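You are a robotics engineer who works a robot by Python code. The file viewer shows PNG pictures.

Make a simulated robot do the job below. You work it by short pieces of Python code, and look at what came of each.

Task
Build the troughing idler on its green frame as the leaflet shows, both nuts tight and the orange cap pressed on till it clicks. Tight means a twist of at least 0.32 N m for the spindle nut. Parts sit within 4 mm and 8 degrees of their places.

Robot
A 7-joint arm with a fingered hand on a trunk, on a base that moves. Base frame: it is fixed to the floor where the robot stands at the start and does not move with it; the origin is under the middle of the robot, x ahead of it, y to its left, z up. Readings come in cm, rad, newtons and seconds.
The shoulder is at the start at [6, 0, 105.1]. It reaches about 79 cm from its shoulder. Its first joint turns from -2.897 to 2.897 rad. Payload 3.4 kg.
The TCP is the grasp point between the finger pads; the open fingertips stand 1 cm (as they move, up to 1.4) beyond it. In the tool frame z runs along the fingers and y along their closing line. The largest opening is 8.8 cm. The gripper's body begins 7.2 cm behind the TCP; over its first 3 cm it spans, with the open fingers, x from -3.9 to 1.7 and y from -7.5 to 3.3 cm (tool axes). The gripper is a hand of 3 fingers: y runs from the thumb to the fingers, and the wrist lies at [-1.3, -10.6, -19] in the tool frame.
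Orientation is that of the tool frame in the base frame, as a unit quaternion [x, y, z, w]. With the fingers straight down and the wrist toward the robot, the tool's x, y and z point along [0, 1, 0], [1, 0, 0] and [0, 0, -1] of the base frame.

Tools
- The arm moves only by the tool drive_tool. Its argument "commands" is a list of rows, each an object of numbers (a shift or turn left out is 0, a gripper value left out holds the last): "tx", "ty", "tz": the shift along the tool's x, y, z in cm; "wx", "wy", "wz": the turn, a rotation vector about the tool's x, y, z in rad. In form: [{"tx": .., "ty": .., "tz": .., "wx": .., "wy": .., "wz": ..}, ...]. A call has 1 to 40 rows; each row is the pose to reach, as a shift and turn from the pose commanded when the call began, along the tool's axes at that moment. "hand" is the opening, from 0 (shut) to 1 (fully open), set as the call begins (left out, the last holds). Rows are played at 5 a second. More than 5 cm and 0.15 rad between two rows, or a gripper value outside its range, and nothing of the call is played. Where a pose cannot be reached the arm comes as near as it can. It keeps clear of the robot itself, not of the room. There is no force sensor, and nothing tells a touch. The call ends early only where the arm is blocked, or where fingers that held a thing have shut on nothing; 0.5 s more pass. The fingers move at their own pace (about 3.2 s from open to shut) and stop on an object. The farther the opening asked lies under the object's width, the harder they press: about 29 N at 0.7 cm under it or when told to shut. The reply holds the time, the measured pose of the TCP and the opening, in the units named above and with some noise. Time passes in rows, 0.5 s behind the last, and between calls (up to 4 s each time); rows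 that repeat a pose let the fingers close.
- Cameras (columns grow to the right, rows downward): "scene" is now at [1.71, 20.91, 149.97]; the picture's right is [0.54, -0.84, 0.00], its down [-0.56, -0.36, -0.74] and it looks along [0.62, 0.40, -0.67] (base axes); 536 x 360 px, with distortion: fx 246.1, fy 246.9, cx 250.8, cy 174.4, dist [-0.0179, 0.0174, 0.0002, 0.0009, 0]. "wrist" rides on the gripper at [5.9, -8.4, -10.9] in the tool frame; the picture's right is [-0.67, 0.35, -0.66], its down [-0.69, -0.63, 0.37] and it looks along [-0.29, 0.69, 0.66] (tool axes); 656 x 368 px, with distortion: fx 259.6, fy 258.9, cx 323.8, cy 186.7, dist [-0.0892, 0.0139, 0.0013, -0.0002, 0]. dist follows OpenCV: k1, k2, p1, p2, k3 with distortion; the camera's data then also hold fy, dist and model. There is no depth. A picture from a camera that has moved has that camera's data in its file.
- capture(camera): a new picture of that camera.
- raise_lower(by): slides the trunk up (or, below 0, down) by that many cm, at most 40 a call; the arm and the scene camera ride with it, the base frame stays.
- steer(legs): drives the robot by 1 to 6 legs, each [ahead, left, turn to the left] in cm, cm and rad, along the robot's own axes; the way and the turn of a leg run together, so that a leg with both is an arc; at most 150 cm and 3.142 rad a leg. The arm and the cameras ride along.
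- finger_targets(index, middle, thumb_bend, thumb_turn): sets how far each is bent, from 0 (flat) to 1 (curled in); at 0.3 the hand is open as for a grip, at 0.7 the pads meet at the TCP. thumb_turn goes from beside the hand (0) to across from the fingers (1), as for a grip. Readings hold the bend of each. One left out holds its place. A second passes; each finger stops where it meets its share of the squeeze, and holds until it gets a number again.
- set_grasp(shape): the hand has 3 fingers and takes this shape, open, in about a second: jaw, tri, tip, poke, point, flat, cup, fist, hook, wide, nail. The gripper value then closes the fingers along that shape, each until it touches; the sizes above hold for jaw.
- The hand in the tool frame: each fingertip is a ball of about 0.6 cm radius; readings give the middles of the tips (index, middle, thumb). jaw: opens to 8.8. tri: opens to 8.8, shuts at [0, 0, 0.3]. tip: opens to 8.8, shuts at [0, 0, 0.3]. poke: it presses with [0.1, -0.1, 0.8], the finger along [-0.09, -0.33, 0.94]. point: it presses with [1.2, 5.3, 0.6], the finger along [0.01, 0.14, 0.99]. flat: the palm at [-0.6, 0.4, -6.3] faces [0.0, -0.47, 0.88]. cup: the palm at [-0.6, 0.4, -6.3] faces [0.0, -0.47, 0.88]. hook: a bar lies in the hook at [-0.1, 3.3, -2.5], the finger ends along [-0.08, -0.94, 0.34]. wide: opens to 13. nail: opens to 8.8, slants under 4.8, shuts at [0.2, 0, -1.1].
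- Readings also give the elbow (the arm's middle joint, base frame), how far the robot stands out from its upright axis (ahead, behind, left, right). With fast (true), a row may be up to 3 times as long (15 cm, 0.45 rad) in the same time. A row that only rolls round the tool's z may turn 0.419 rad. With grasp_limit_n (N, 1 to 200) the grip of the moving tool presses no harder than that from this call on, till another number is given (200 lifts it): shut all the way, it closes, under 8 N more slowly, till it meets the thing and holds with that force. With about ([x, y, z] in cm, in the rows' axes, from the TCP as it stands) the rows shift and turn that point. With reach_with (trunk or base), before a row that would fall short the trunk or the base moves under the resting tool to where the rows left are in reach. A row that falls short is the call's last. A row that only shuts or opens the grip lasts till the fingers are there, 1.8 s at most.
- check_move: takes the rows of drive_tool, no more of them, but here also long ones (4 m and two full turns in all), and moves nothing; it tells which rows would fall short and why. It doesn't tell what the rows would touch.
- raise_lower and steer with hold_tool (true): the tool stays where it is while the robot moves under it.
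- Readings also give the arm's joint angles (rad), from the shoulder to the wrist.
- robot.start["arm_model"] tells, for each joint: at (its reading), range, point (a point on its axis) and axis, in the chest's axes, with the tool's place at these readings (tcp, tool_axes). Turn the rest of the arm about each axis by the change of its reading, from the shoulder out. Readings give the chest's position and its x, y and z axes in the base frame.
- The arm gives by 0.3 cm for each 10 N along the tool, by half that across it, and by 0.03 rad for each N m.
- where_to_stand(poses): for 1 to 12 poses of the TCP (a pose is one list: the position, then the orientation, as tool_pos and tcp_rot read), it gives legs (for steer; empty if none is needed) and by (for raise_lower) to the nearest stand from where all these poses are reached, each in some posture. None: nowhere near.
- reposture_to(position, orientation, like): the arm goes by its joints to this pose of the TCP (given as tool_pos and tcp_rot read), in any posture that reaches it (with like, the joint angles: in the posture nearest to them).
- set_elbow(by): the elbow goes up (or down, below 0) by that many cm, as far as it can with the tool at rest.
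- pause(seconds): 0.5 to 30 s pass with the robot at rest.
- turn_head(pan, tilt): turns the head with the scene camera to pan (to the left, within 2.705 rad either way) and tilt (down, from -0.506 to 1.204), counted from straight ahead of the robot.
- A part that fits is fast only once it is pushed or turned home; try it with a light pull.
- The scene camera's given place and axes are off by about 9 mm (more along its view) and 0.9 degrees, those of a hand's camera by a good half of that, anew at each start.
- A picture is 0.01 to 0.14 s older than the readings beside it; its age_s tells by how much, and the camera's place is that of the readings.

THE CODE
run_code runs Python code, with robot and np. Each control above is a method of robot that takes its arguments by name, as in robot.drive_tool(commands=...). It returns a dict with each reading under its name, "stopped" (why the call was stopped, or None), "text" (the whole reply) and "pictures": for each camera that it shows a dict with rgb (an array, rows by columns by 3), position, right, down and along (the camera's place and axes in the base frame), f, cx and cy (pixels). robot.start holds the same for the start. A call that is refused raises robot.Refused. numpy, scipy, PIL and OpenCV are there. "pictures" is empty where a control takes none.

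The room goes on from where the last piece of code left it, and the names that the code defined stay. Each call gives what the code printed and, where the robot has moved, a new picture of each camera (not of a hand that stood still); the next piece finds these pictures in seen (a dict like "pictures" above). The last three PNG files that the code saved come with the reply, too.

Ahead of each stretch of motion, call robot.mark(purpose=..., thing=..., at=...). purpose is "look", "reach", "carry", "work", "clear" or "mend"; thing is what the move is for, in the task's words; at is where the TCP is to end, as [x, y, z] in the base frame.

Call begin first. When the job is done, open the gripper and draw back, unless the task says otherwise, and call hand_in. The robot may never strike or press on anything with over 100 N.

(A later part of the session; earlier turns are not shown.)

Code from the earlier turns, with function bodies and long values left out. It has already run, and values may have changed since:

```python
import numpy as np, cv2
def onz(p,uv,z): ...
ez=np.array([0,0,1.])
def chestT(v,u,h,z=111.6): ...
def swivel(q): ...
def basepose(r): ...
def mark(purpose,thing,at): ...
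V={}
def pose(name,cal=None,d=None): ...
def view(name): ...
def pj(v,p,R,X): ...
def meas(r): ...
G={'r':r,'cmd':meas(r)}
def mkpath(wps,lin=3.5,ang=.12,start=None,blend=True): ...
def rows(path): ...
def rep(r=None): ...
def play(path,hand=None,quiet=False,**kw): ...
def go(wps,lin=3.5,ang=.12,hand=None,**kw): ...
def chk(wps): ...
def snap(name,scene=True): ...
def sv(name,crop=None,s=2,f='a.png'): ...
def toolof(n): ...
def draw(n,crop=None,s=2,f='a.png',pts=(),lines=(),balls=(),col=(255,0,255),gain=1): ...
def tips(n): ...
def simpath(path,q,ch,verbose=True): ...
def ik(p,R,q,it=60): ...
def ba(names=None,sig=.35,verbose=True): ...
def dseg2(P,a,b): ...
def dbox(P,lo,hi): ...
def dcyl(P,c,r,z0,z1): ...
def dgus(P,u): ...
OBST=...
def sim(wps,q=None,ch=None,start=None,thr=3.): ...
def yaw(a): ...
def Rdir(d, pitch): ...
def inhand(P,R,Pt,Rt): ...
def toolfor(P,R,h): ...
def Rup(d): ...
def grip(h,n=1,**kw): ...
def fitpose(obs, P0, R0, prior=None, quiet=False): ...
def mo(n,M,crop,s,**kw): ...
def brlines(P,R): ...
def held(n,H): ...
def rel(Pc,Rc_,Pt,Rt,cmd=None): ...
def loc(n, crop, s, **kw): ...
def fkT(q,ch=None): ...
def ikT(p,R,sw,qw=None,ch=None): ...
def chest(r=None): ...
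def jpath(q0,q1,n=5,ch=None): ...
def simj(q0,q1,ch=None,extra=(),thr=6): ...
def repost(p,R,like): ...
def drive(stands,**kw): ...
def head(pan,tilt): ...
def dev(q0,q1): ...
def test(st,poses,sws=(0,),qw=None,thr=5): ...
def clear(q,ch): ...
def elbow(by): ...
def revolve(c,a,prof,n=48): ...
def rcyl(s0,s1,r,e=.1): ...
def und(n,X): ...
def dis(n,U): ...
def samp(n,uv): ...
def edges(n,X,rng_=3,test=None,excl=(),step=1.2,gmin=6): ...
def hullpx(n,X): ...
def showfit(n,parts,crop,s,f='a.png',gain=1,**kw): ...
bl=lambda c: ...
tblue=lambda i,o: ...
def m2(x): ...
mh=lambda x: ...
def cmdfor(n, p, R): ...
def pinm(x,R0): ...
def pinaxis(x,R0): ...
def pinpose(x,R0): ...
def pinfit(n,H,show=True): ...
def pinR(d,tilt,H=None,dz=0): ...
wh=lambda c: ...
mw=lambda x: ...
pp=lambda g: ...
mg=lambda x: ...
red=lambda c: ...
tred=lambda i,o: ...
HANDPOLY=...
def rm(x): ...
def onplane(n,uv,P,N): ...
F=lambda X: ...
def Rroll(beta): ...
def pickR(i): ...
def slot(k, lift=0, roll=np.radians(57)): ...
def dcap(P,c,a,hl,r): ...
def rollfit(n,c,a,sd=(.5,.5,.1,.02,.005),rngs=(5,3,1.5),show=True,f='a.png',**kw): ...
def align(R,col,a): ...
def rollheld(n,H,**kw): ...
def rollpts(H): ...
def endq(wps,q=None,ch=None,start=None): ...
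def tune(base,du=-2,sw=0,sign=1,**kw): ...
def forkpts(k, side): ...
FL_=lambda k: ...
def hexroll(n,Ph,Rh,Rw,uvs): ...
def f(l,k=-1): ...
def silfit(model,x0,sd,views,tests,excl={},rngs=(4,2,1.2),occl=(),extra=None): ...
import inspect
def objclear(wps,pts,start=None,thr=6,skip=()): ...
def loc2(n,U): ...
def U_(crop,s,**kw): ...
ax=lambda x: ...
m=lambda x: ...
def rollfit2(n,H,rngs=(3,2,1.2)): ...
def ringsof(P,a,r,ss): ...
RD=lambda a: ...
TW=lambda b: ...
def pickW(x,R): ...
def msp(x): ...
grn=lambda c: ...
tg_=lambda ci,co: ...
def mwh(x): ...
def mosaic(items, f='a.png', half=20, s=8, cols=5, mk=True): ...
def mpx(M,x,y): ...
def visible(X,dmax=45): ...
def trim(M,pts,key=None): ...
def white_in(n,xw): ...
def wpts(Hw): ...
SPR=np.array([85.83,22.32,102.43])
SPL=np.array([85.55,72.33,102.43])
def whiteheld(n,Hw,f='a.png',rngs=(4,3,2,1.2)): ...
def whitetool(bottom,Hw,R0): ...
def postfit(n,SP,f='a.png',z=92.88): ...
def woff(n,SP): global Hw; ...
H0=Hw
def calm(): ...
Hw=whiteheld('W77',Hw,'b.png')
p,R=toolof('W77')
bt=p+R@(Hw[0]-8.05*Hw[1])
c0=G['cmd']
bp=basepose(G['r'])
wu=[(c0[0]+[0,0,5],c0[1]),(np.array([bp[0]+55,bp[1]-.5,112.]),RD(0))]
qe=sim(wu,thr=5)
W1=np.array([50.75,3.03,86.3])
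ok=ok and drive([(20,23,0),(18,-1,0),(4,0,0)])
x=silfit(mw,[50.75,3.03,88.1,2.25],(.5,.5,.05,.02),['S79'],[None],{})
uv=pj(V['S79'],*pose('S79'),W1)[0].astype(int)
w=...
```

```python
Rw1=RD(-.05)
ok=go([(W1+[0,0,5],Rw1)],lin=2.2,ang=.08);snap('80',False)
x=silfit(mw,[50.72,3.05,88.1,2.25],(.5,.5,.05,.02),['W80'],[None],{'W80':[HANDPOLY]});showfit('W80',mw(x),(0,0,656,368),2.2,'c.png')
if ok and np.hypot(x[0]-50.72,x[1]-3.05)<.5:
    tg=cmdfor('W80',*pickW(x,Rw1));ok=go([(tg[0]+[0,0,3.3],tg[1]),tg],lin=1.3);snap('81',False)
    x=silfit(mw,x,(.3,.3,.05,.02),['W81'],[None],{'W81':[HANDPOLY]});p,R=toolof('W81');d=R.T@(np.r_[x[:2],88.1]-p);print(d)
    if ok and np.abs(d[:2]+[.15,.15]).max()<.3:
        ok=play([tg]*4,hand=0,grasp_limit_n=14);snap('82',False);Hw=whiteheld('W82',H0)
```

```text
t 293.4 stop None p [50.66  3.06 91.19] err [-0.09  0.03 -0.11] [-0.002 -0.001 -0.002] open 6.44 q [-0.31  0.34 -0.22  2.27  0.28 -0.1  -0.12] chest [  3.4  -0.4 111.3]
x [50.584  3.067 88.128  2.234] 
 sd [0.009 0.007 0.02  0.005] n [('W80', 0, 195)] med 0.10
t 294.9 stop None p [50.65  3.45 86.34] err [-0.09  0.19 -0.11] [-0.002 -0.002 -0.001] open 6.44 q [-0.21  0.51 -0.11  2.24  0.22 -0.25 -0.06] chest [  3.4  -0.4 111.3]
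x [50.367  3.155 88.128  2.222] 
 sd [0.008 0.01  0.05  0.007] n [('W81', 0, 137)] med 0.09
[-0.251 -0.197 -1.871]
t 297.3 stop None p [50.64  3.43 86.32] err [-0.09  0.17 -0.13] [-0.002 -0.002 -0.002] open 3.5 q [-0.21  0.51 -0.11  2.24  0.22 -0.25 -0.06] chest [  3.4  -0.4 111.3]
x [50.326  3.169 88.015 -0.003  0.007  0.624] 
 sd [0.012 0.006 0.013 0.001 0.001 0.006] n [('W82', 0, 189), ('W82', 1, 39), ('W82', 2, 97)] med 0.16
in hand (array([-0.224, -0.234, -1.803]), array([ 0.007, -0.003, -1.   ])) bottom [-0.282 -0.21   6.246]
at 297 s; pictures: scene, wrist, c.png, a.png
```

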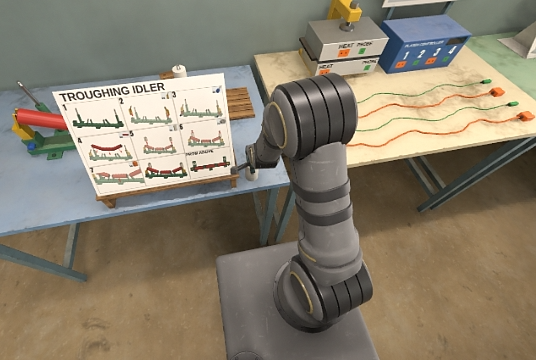

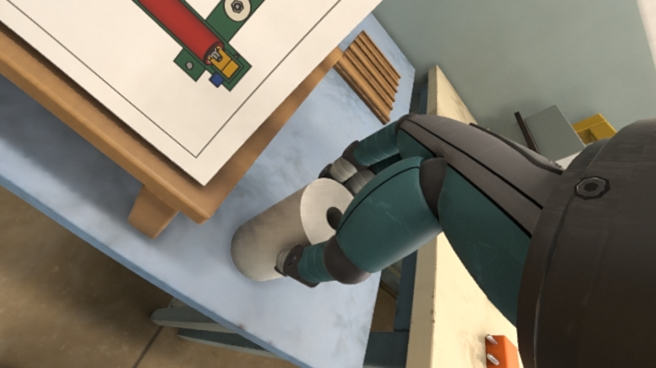

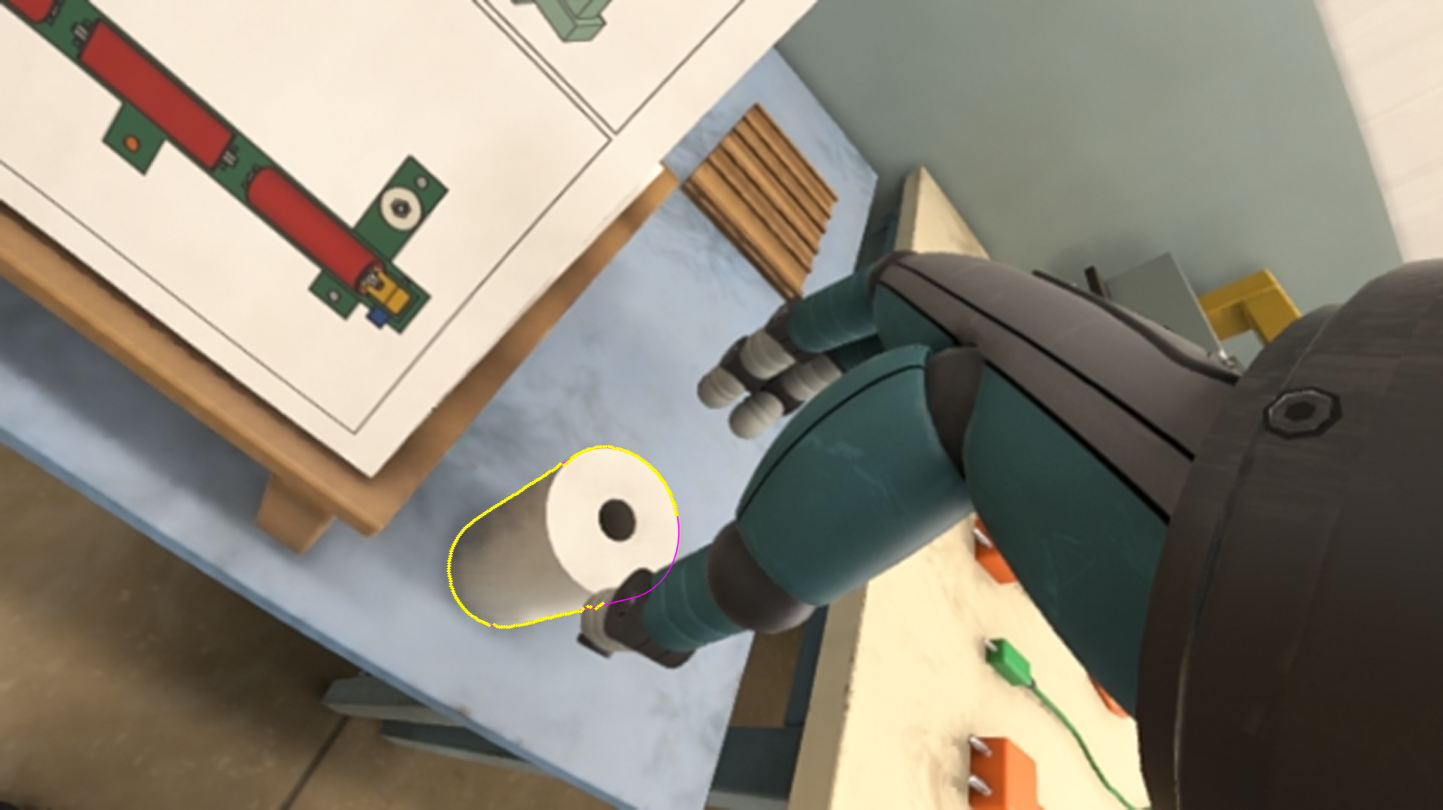

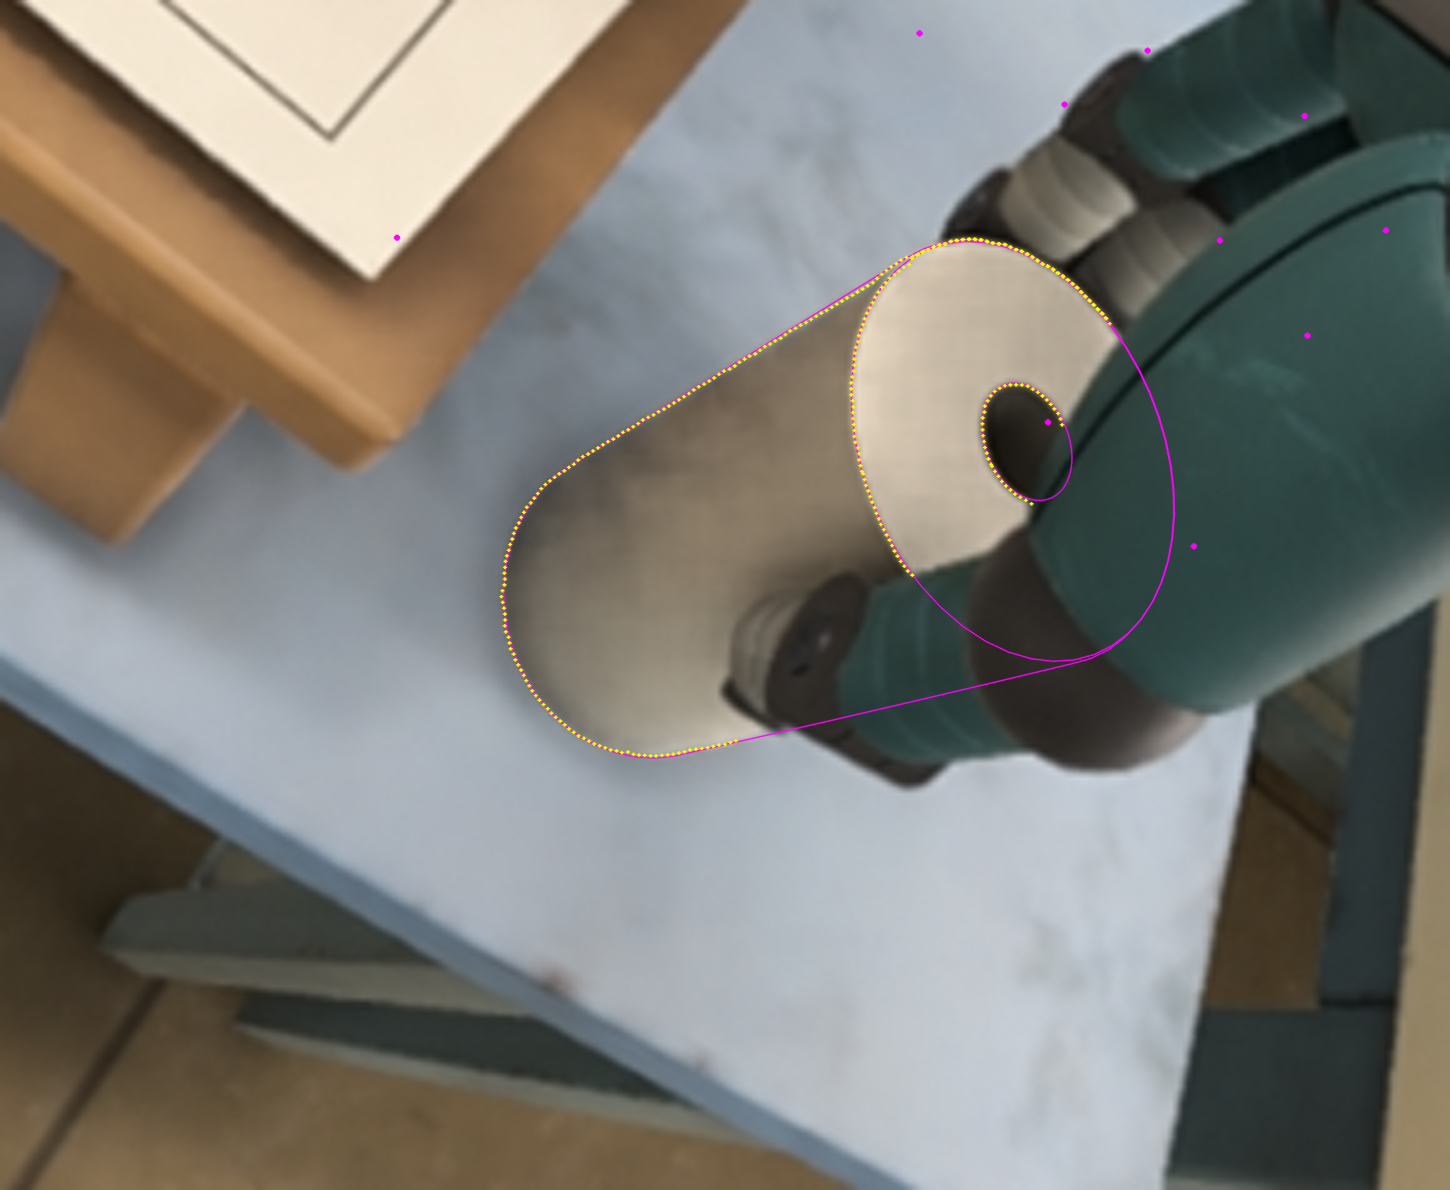

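```python
OBST.pop('w1',None);c0=G['cmd'];bp=basepose(G['r'])
wl=[(c0[0]+[0,0,2.5],c0[1]),(np.array([bp[0]+55,bp[1]-.5,112.5]),RD(0))]
qe=sim(wl,thr=5);print(objclear(wl,wpts(Hw)))
mark('carry','second white roller',[85.55,72.33,99.2])
ok=go(wl,lin=2.2,ang=.08);snap('83',False);Hw=whiteheld('W83',Hw,None)
if ok and G['r']['opening']>3.2 and np.abs(Hw[1][:2]).max()<.1 and abs(swivel(np.array(G['r']['joint angles'])))<.4:
    ok=drive([(18.5,-1,0),(20,25,0),(27,71,0)]);head(-.3,1.0)
    w=[whitetool(SPL+[0,0,2.5],Hw,RD(0)),whitetool(SPL+[0,0,1],Hw,RD(0))];sim(w,thr=5)
    go(w,lin=1.2,ang=.05);snap('84');d,bt=woff('W84',SPL)
    uv=pj(V['S84'],*pose('S84'),SPL)[0].astype(int);draw('S84',(uv[0]-35,uv[1]-35,uv[0]+35,uv[1]+35),14,'c.png')
```

```text
0 [50.7  3.3 88.9] [-0.25  0.41 -0.16  2.26  0.26 -0.16 -0.09] sw -0.06 dq 0.06  {'board': (4.1, 'knuck'), 'riser': (4.0, 'ttip')}
1 [ 58.4  -0.9 112.5] [-0.37  0.17 -0.45  1.68  0.18  0.66 -0.17] sw -0.09 dq 0.05  {'board': (4.3, 'knuck'), 'riser': (4.7, 'ttip')}
{'board': 3.6, 'riser': 2.7, 'table': 0.7}
t 300.6 stop None p [ 58.35  -0.9  112.24] err [-0.05 -0.03 -0.26] [-0.004  0.002 -0.002] open 3.52 q [-0.34  0.18 -0.43  1.68  0.18  0.65 -0.17] chest [  3.4  -0.3 111.4]
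x [ 58.365  -1.271 113.959   0.002  -0.006   0.622] 
 sd [0.013 0.006 0.014 0.001 0.001 0.007] n [('W83', 0, 190), ('W83', 1, 39), ('W83', 2, 97)] med 0.20
in hand (array([-0.248, -0.23 , -1.792]), array([-0.006, -0.002, -1.   ])) bottom [-0.199 -0.213  6.257]
base [27.072 71.784  0.001]
t 305.9 stop None p [ 82.07  71.42 112.19] err [0. 0. 0.] [0. 0. 0.] open 3.51 q [-0.34  0.18 -0.43  1.68  0.18  0.65 -0.17] chest [ 27.1  71.8 111.2]
0 [ 85.8  72.6 111.2] [-0.33  0.34 -0.42  1.53  0.23  0.67 -0.16] sw -0.15 dq 0.05  {}
1 [ 85.8  72.6 109.7] [-0.32  0.35 -0.41  1.56  0.25  0.62 -0.17] sw -0.15 dq 0.04  {}
t 308.7 stop None p [ 85.83  72.76 109.9 ] err [0.05 0.19 0.21] [ 0.003 -0.004  0.002] open 3.48 q [-0.32  0.34 -0.4   1.57  0.24  0.62 -0.18] chest [ 27.   71.8 111.5]
x [ 85.538  72.337 111.61   -0.005  -0.004   0.624] 
 sd [0.014 0.007 0.014 0.001 0.001 0.007] n [('W84', 0, 188), ('W84', 1, 39), ('W84', 2, 64)] med 0.26
in hand (array([-0.249, -0.233, -1.779]), array([-0.009, -0.002, -1.   ])) bottom [-0.181 -0.218  6.271]
x [85.617 72.263  1.385] 
 sd [0.01  0.009 0.008] n [('W84', 0, 64), ('W84', 1, 48)] med 0.34
bottom [ 85.574  72.368 103.56 ] [-0.005 -0.004  1.   ] offset [ 0.043 -0.105]
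at 309 s; pictures: scene, wrist, b.png, a.png, c.png
```

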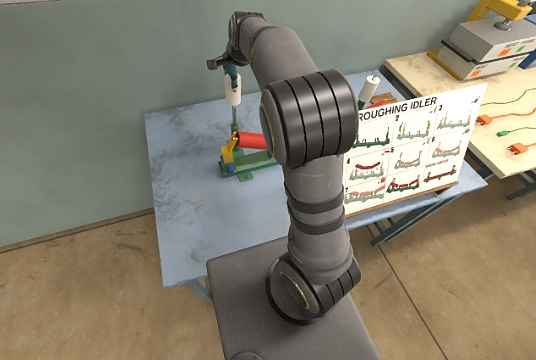

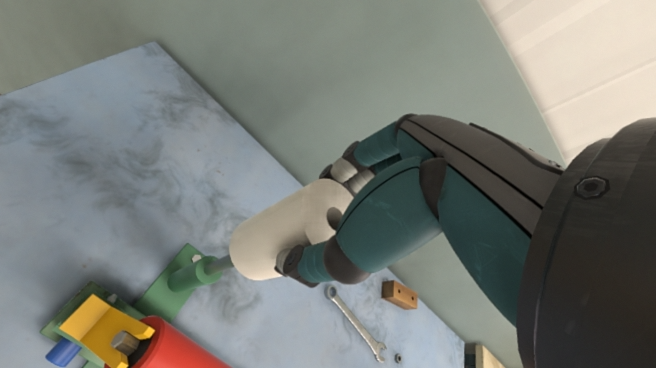

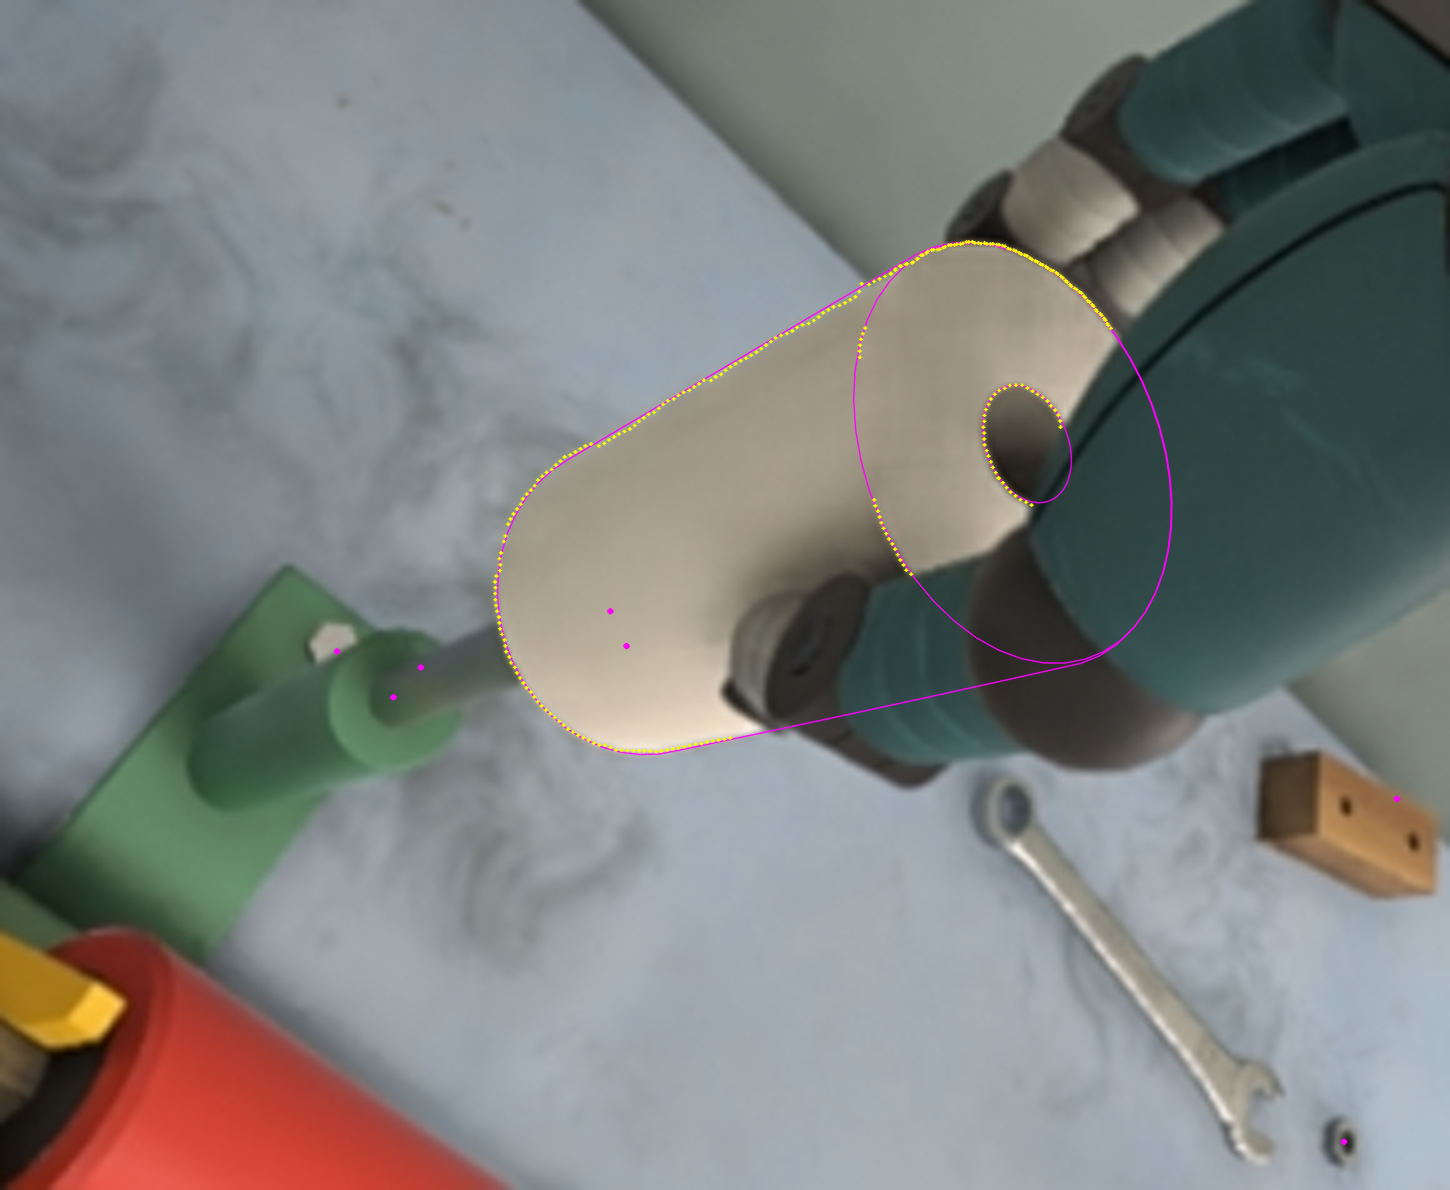

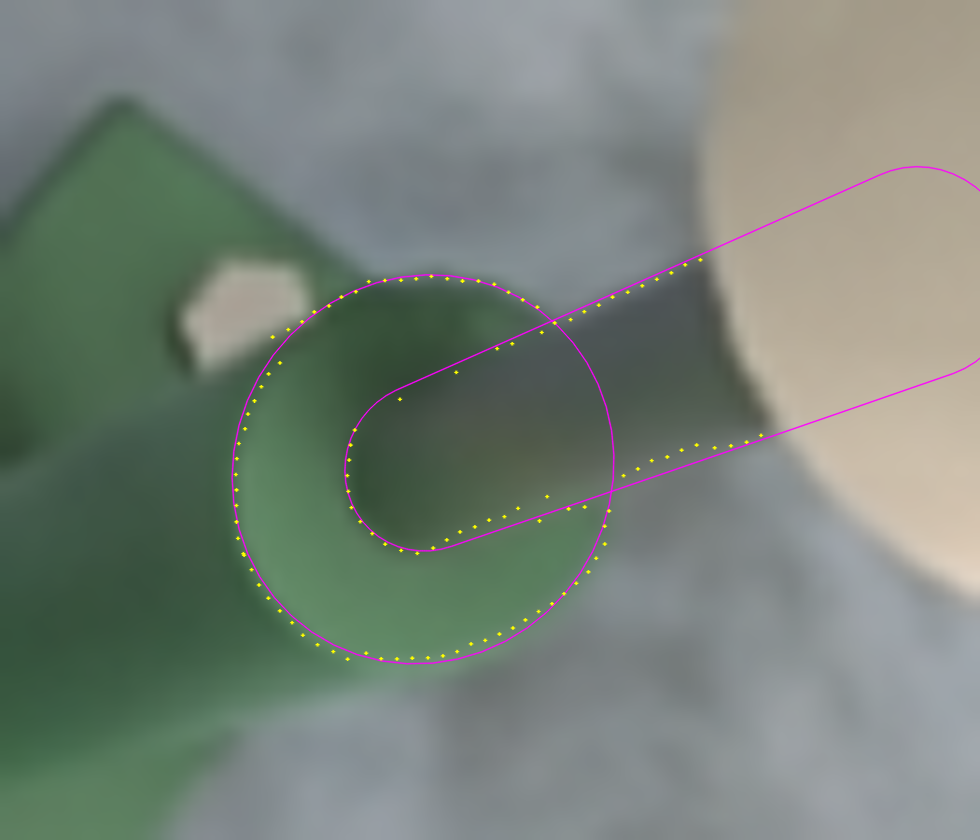

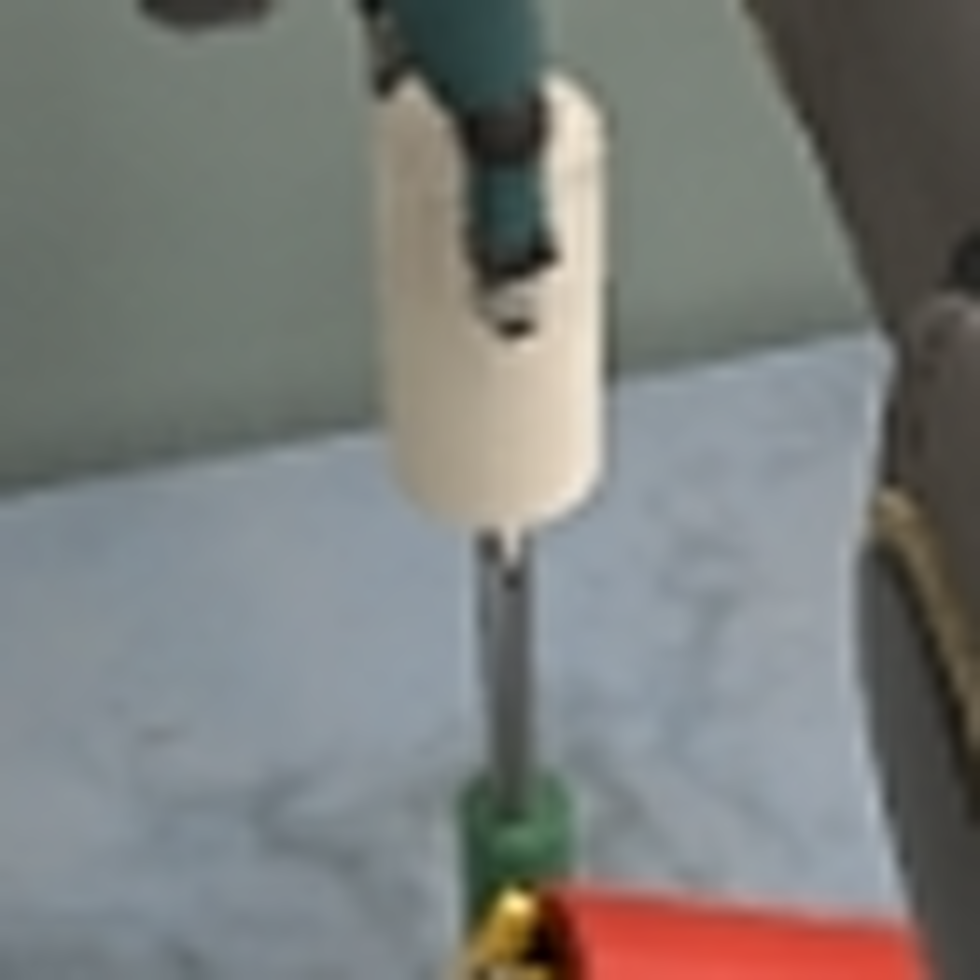

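```python
H0=Hw;c0=G['cmd'];go([(c0[0]+[.04,-.1,-.7],c0[1]),(c0[0]+[.04,-.1,-1.55],c0[1])],lin=.35);snap('85',False);d,bt=woff('W85',SPL)
def calm(): return np.abs(Hw[0]-H0[0]).max()<.12 and np.abs(Hw[1]-H0[1]).max()<.025 and bt[2]+6.27-G['cmd'][0][2]<.3
if calm():
    c0=G['cmd'];go([(c0[0]+np.r_[.6*d,-1.5],c0[1])],lin=.35);snap('86',False);Hw=whiteheld('W86',Hw,'b.png');p,R=toolof('W86');bt=p+R@(Hw[0]-8.05*Hw[1]);print(bt,calm())
```

```text
t 310.2 stop None p [ 85.87  72.62 108.09] err [ 0.05  0.15 -0.05] [ 0.001 -0.006  0.005] open 3.48 q [-0.3   0.36 -0.39  1.59  0.26  0.58 -0.2 ] chest [ 27.   71.8 111.5]
x [ 85.655  72.262 109.926  -0.003  -0.01    0.629] 
 sd [0.016 0.007 0.016 0.002 0.001 0.006] n [('W85', 0, 187), ('W85', 1, 40), ('W85', 2, 64)] med 0.15
in hand (array([-0.248, -0.262, -1.81 ]), array([-0.012, -0.   , -1.   ])) bottom [-0.153 -0.262  6.239]
x [85.575 72.37   1.384] 
 sd [0.009 0.008 0.008] n [('W85', 0, 65), ('W85', 1, 46)] med 0.22
bottom [ 85.678  72.341 101.876] [-0.003 -0.01   1.   ] offset [-0.103  0.03 ]
t 311.8 stop None p [ 85.83  72.56 106.58] err [ 0.08  0.07 -0.06] [ 0.002 -0.007  0.002] open 3.5 q [-0.29  0.37 -0.37  1.62  0.28  0.53 -0.21] chest [ 27.   71.8 111.5]
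x [ 85.583  72.315 108.423  -0.003  -0.015   0.625] 
 sd [0.012 0.007 0.013 0.001 0.001 0.007] n [('W86', 0, 187), ('W86', 1, 39), ('W86', 2, 62)] med 0.18
in hand (array([-0.267, -0.239, -1.78 ]), array([-0.018, -0.001, -1.   ])) bottom [-0.123 -0.229  6.269]
[ 85.61   72.438 100.374] True
at 312 s; pictures: scene, wrist, a.png, b.png
```

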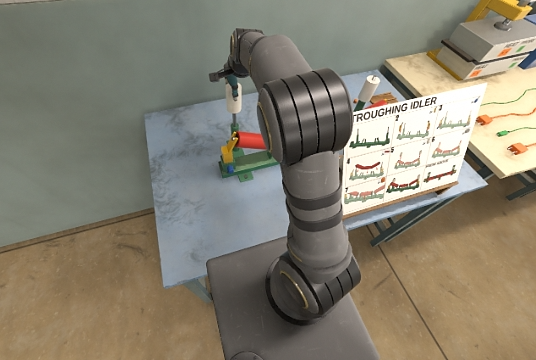

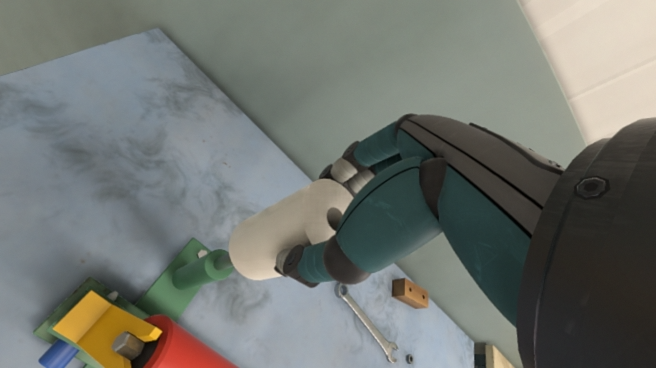

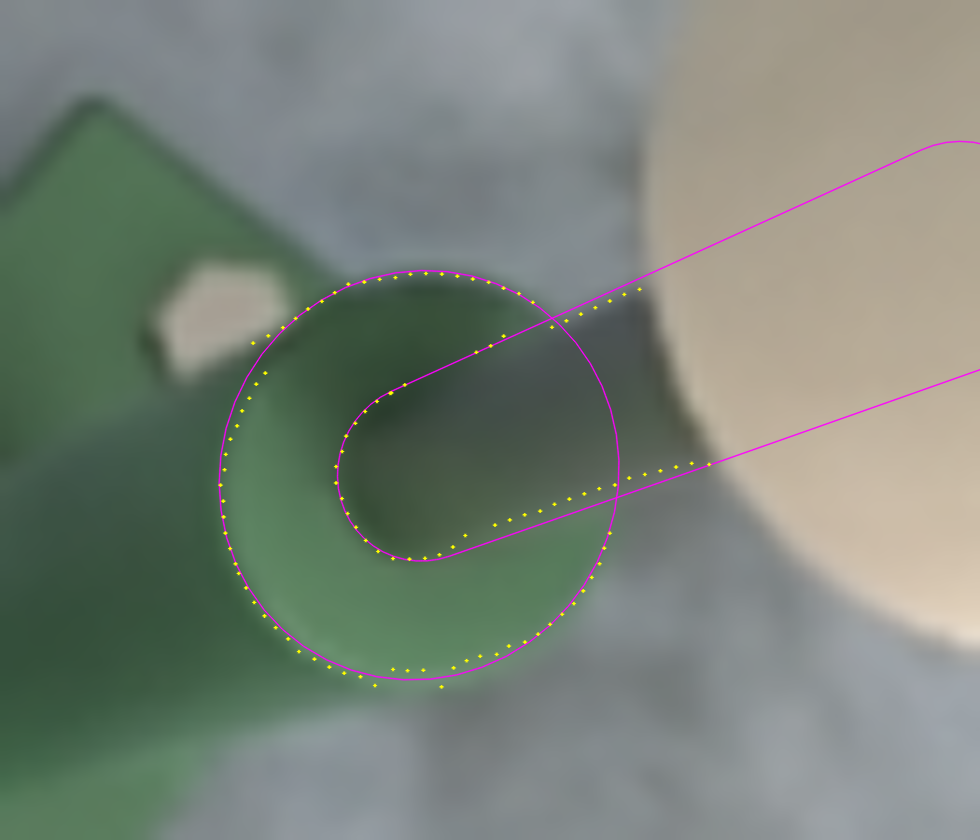

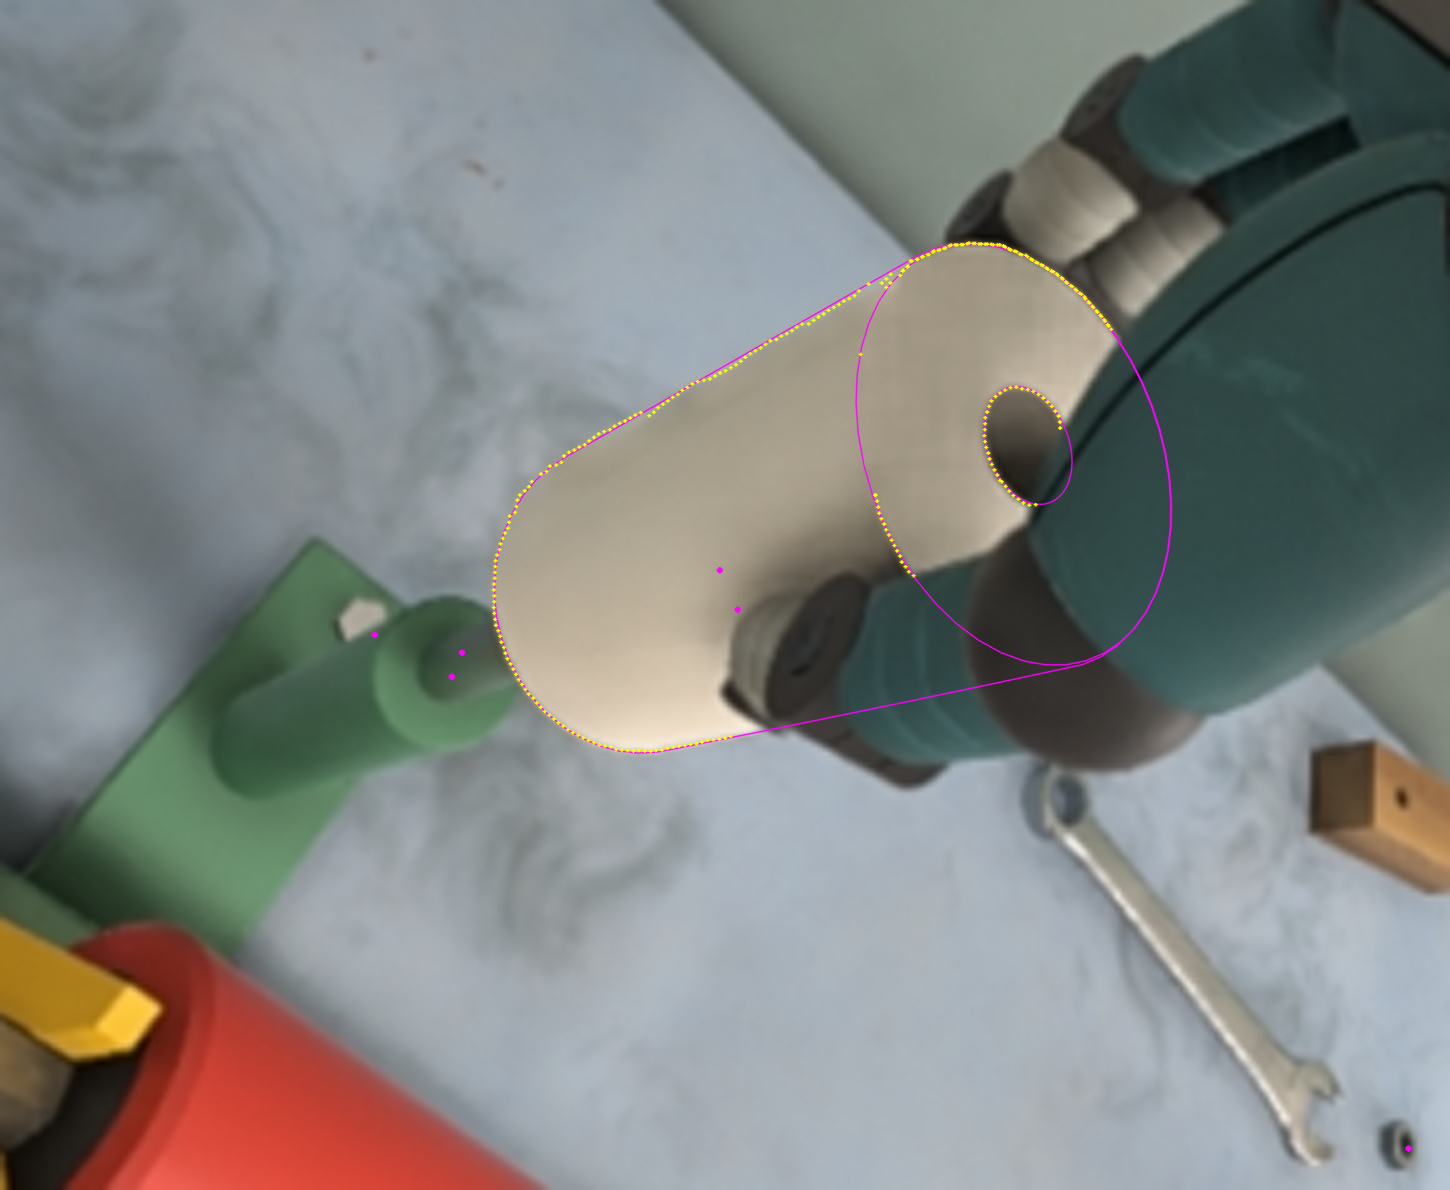

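```python
c0=G['cmd'];w=[(np.r_[c0[0][:2]+[0,.06],104.5],c0[1]),(np.r_[c0[0][:2]+[0,.07],99.1],c0[1])];sim(w,thr=5)
go(w,lin=.8);snap('87');Hw=whiteheld('W87',Hw,'b.png');p,R=toolof('W87');bt=p+R@(Hw[0]-8.05*Hw[1]);print(bt)
OBST['spL']=lambda P:np.minimum(np.minimum(dcyl(P,SPL[:2],1.4,80,93),dcyl(P,SPL[:2],2.25,92.9,101)),dcyl(P,SPL[:2],.5,80,102.45))
N2=np.array([96.99,23.68,80.9]);N1=np.array([73.7,-6.7,80.9])
print(visible(N2,50),visible(N1,50))
MN2=mosaic([(n,N2) for n in visible(N2,50)][-15:],'a.png',half=14,s=11);MN1=mosaic([(n,N1) for n in visible(N1,50)][-15:],'c.png',half=14,s=11)
```

```text
0 [ 85.8  72.5 104.5] [-0.28  0.4  -0.36  1.66  0.3   0.47 -0.23] sw -0.14 dq 0.03  {'spL': (1.4, 'ttip')}
1 [85.8 72.6 99.1] [-0.22  0.48 -0.28  1.72  0.37  0.33 -0.3 ] sw -0.13 dq 0.04  {'spL': (0.5, 'ttip'), 'wingL': (4.3, 'ttip'), 'brL': (4.9, 'ttip')}
t 314.2 stop None p [85.81 72.6  99.17] err [0.05 0.05 0.07] [ 0.002 -0.007  0.002] open 3.48 q [-0.21  0.48 -0.27  1.72  0.37  0.33 -0.3 ] chest [ 27.   71.9 111.5]
x [ 85.582  72.31  101.163  -0.006   0.004   0.63 ] 
 sd [0.015 0.006 0.016 0.001 0.001 0.008] n [('W87', 0, 184), ('W87', 1, 36), ('W87', 2, 89)] med 0.19
in hand (array([-0.199, -0.292, -1.84 ]), array([ 0.   , -0.004, -1.   ])) bottom [-0.2   -0.257  6.21 ]
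[85.628 72.281 93.113]
['W6', 'W7', 'W8', 'W9', 'W12', 'W35', 'W39', 'W40', 'W41', 'W42', 'W43', 'W44', 'W46', 'W47', 'W48', 'W51', 'W73', 'W74', 'W75', 'W76', 'W77', 'W78'] ['W3', 'W13', 'W14', 'W15', 'W16', 'W50', 'W53', 'W59', 'W62', 'W68', 'W72', 'W79', 'W83']
at 314 s; pictures: scene, wrist, b.png, a.png, c.png
```

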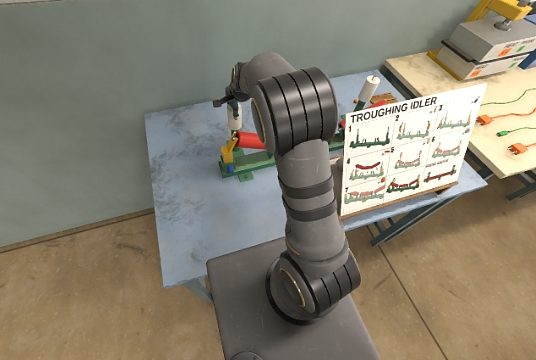

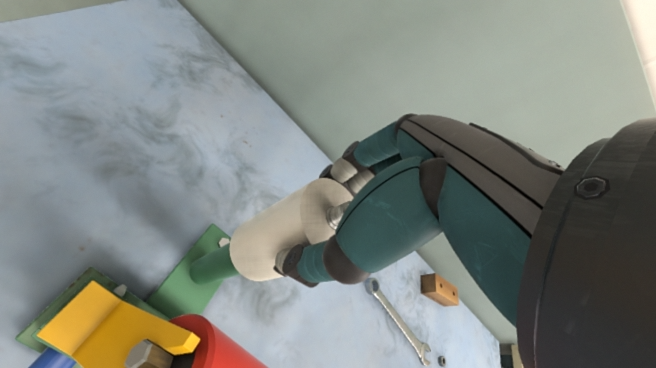

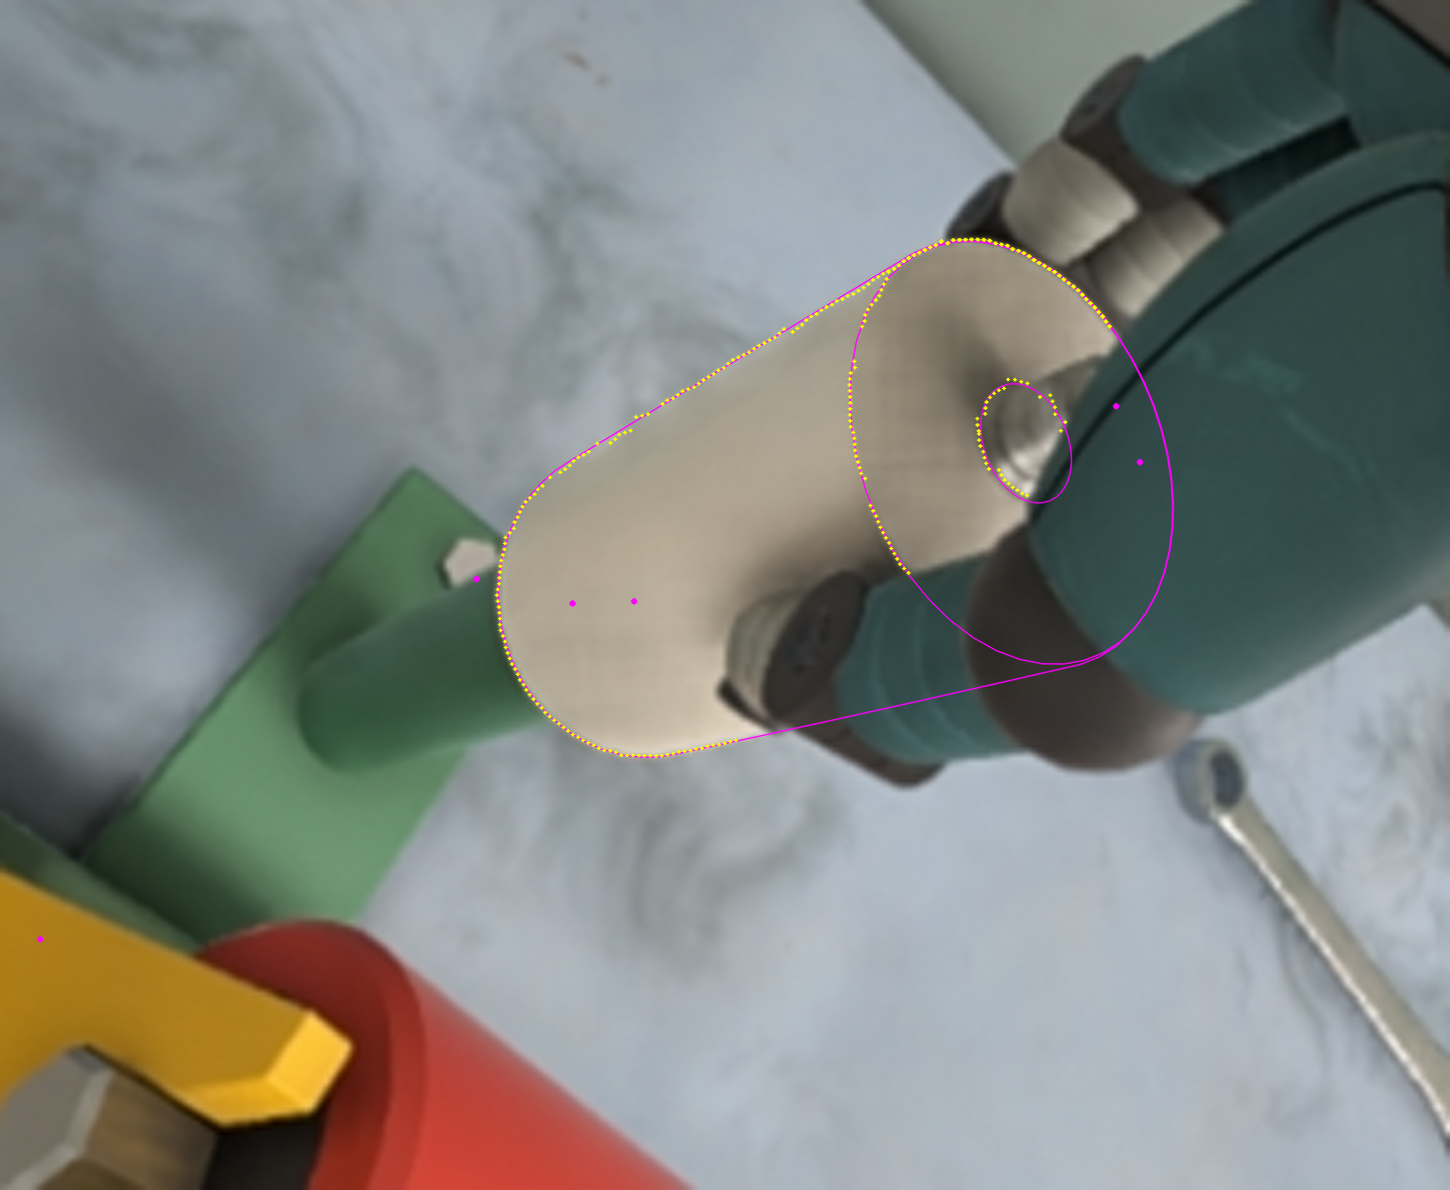

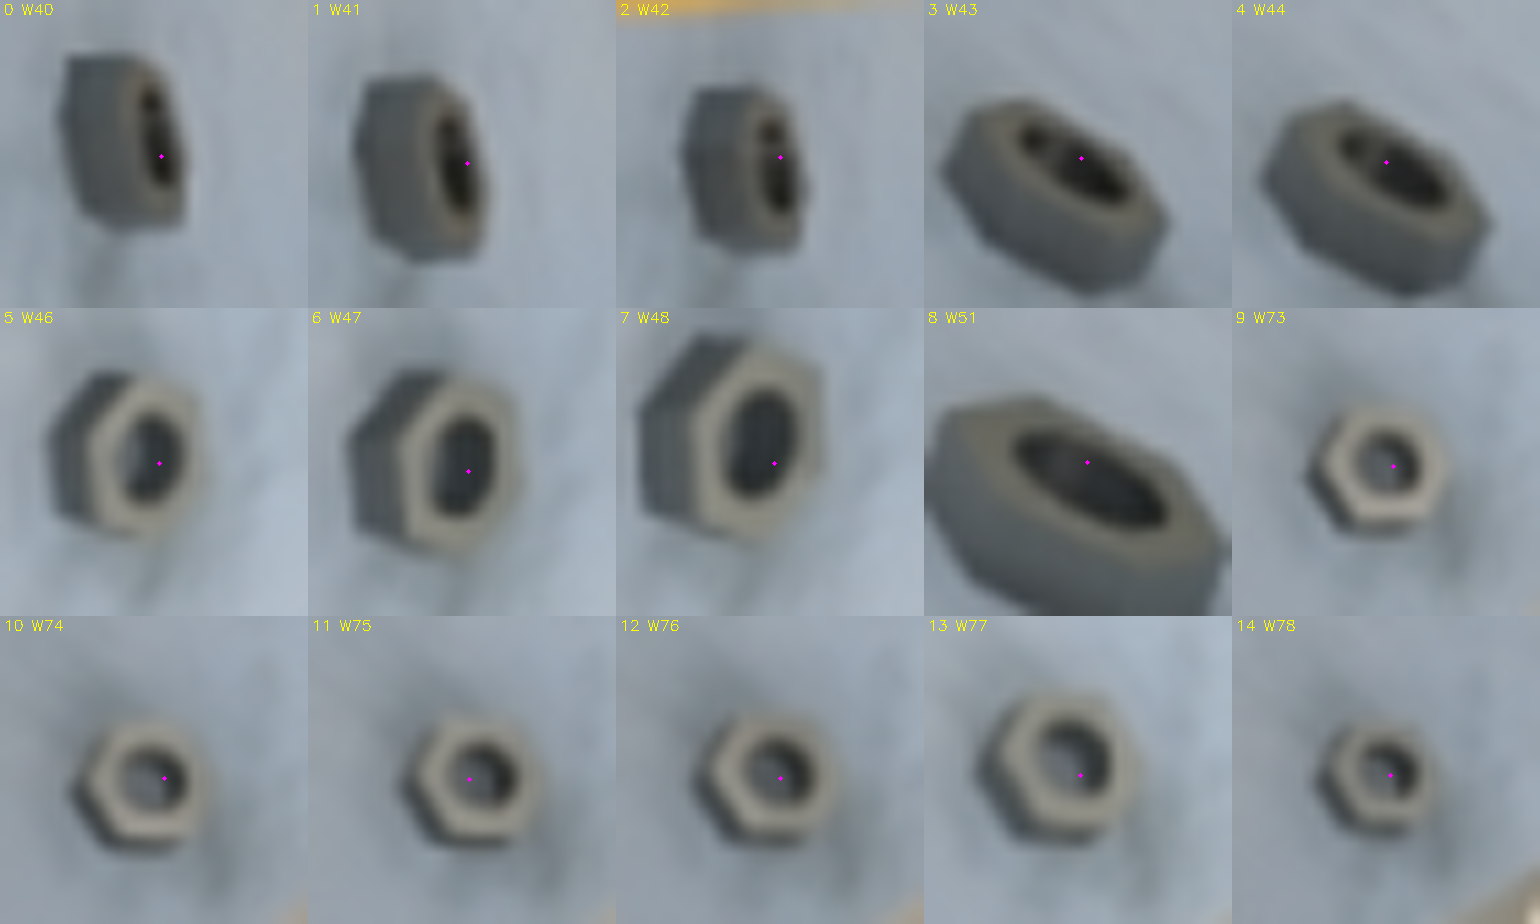

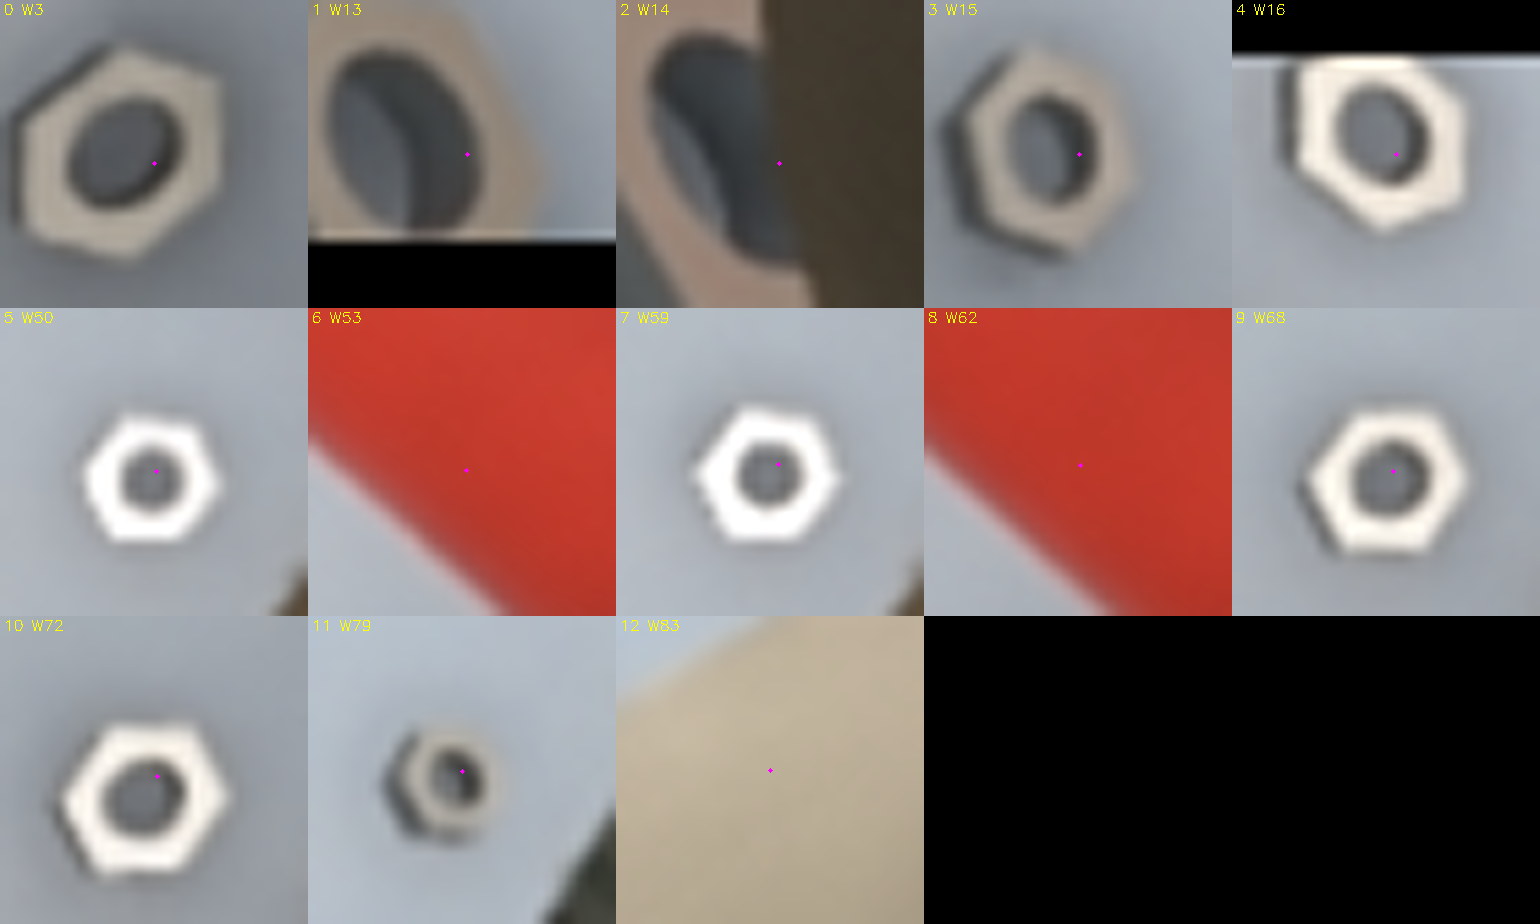

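```python
X2=trim(MN2,[(157,138),(458,166),(777,166),(1075,166),(1395,172),(152,459),(464,467),(760,444),(1091,481),(1389,461),(155,779),(483,776),(782,772),(1074,760),(1387,772)],'nut2')
X1=trim(MN1,[(125,153),(1052,150),(1382,135),(152,478),(769,474),(1390,479),(144,799),(456,779)],'nut1')
def hexpts(c,R,af=1.7,ht=.8):  # c: top centre, R[:,0] a flat's normal
    t=np.pi/6+np.arange(6)*np.pi/3;r=af/np.sqrt(3);P=np.c_[r*np.cos(t),r*np.sin(t),0*t]
    return np.array(c)+np.vstack([P,P-[0,0,ht]])@R.T
mn=lambda x:[hexpts(x[:3],yaw(x[3]),x[4],x[5]),revolve(x[:3],ez,[(0,x[6])])]
for nm_,X,vs,M,vx in(('n2',X2,['W44','W48','W77','W46','W51'],MN2,(1060,692)),('n1',X1,['W3','W15','W72','W68','W59'],MN1,(229,798))):
    n,uv=mpx(M,*vx);P=onz(view(n),uv,X[2]);print(P-X)
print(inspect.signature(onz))
```

```text
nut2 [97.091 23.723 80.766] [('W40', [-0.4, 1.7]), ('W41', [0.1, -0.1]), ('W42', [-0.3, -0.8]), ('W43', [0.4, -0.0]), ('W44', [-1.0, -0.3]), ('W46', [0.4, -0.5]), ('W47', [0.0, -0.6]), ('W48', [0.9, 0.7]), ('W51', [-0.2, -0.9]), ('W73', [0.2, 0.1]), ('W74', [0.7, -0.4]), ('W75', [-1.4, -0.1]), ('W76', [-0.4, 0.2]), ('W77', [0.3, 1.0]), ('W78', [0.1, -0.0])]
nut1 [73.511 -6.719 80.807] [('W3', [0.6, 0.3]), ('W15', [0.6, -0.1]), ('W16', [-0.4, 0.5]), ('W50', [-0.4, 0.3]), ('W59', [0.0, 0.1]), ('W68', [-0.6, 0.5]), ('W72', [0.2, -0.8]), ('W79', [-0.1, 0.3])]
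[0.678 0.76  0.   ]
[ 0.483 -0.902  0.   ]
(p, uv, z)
at 314 s; pictures: none, as the robot has not moved
```

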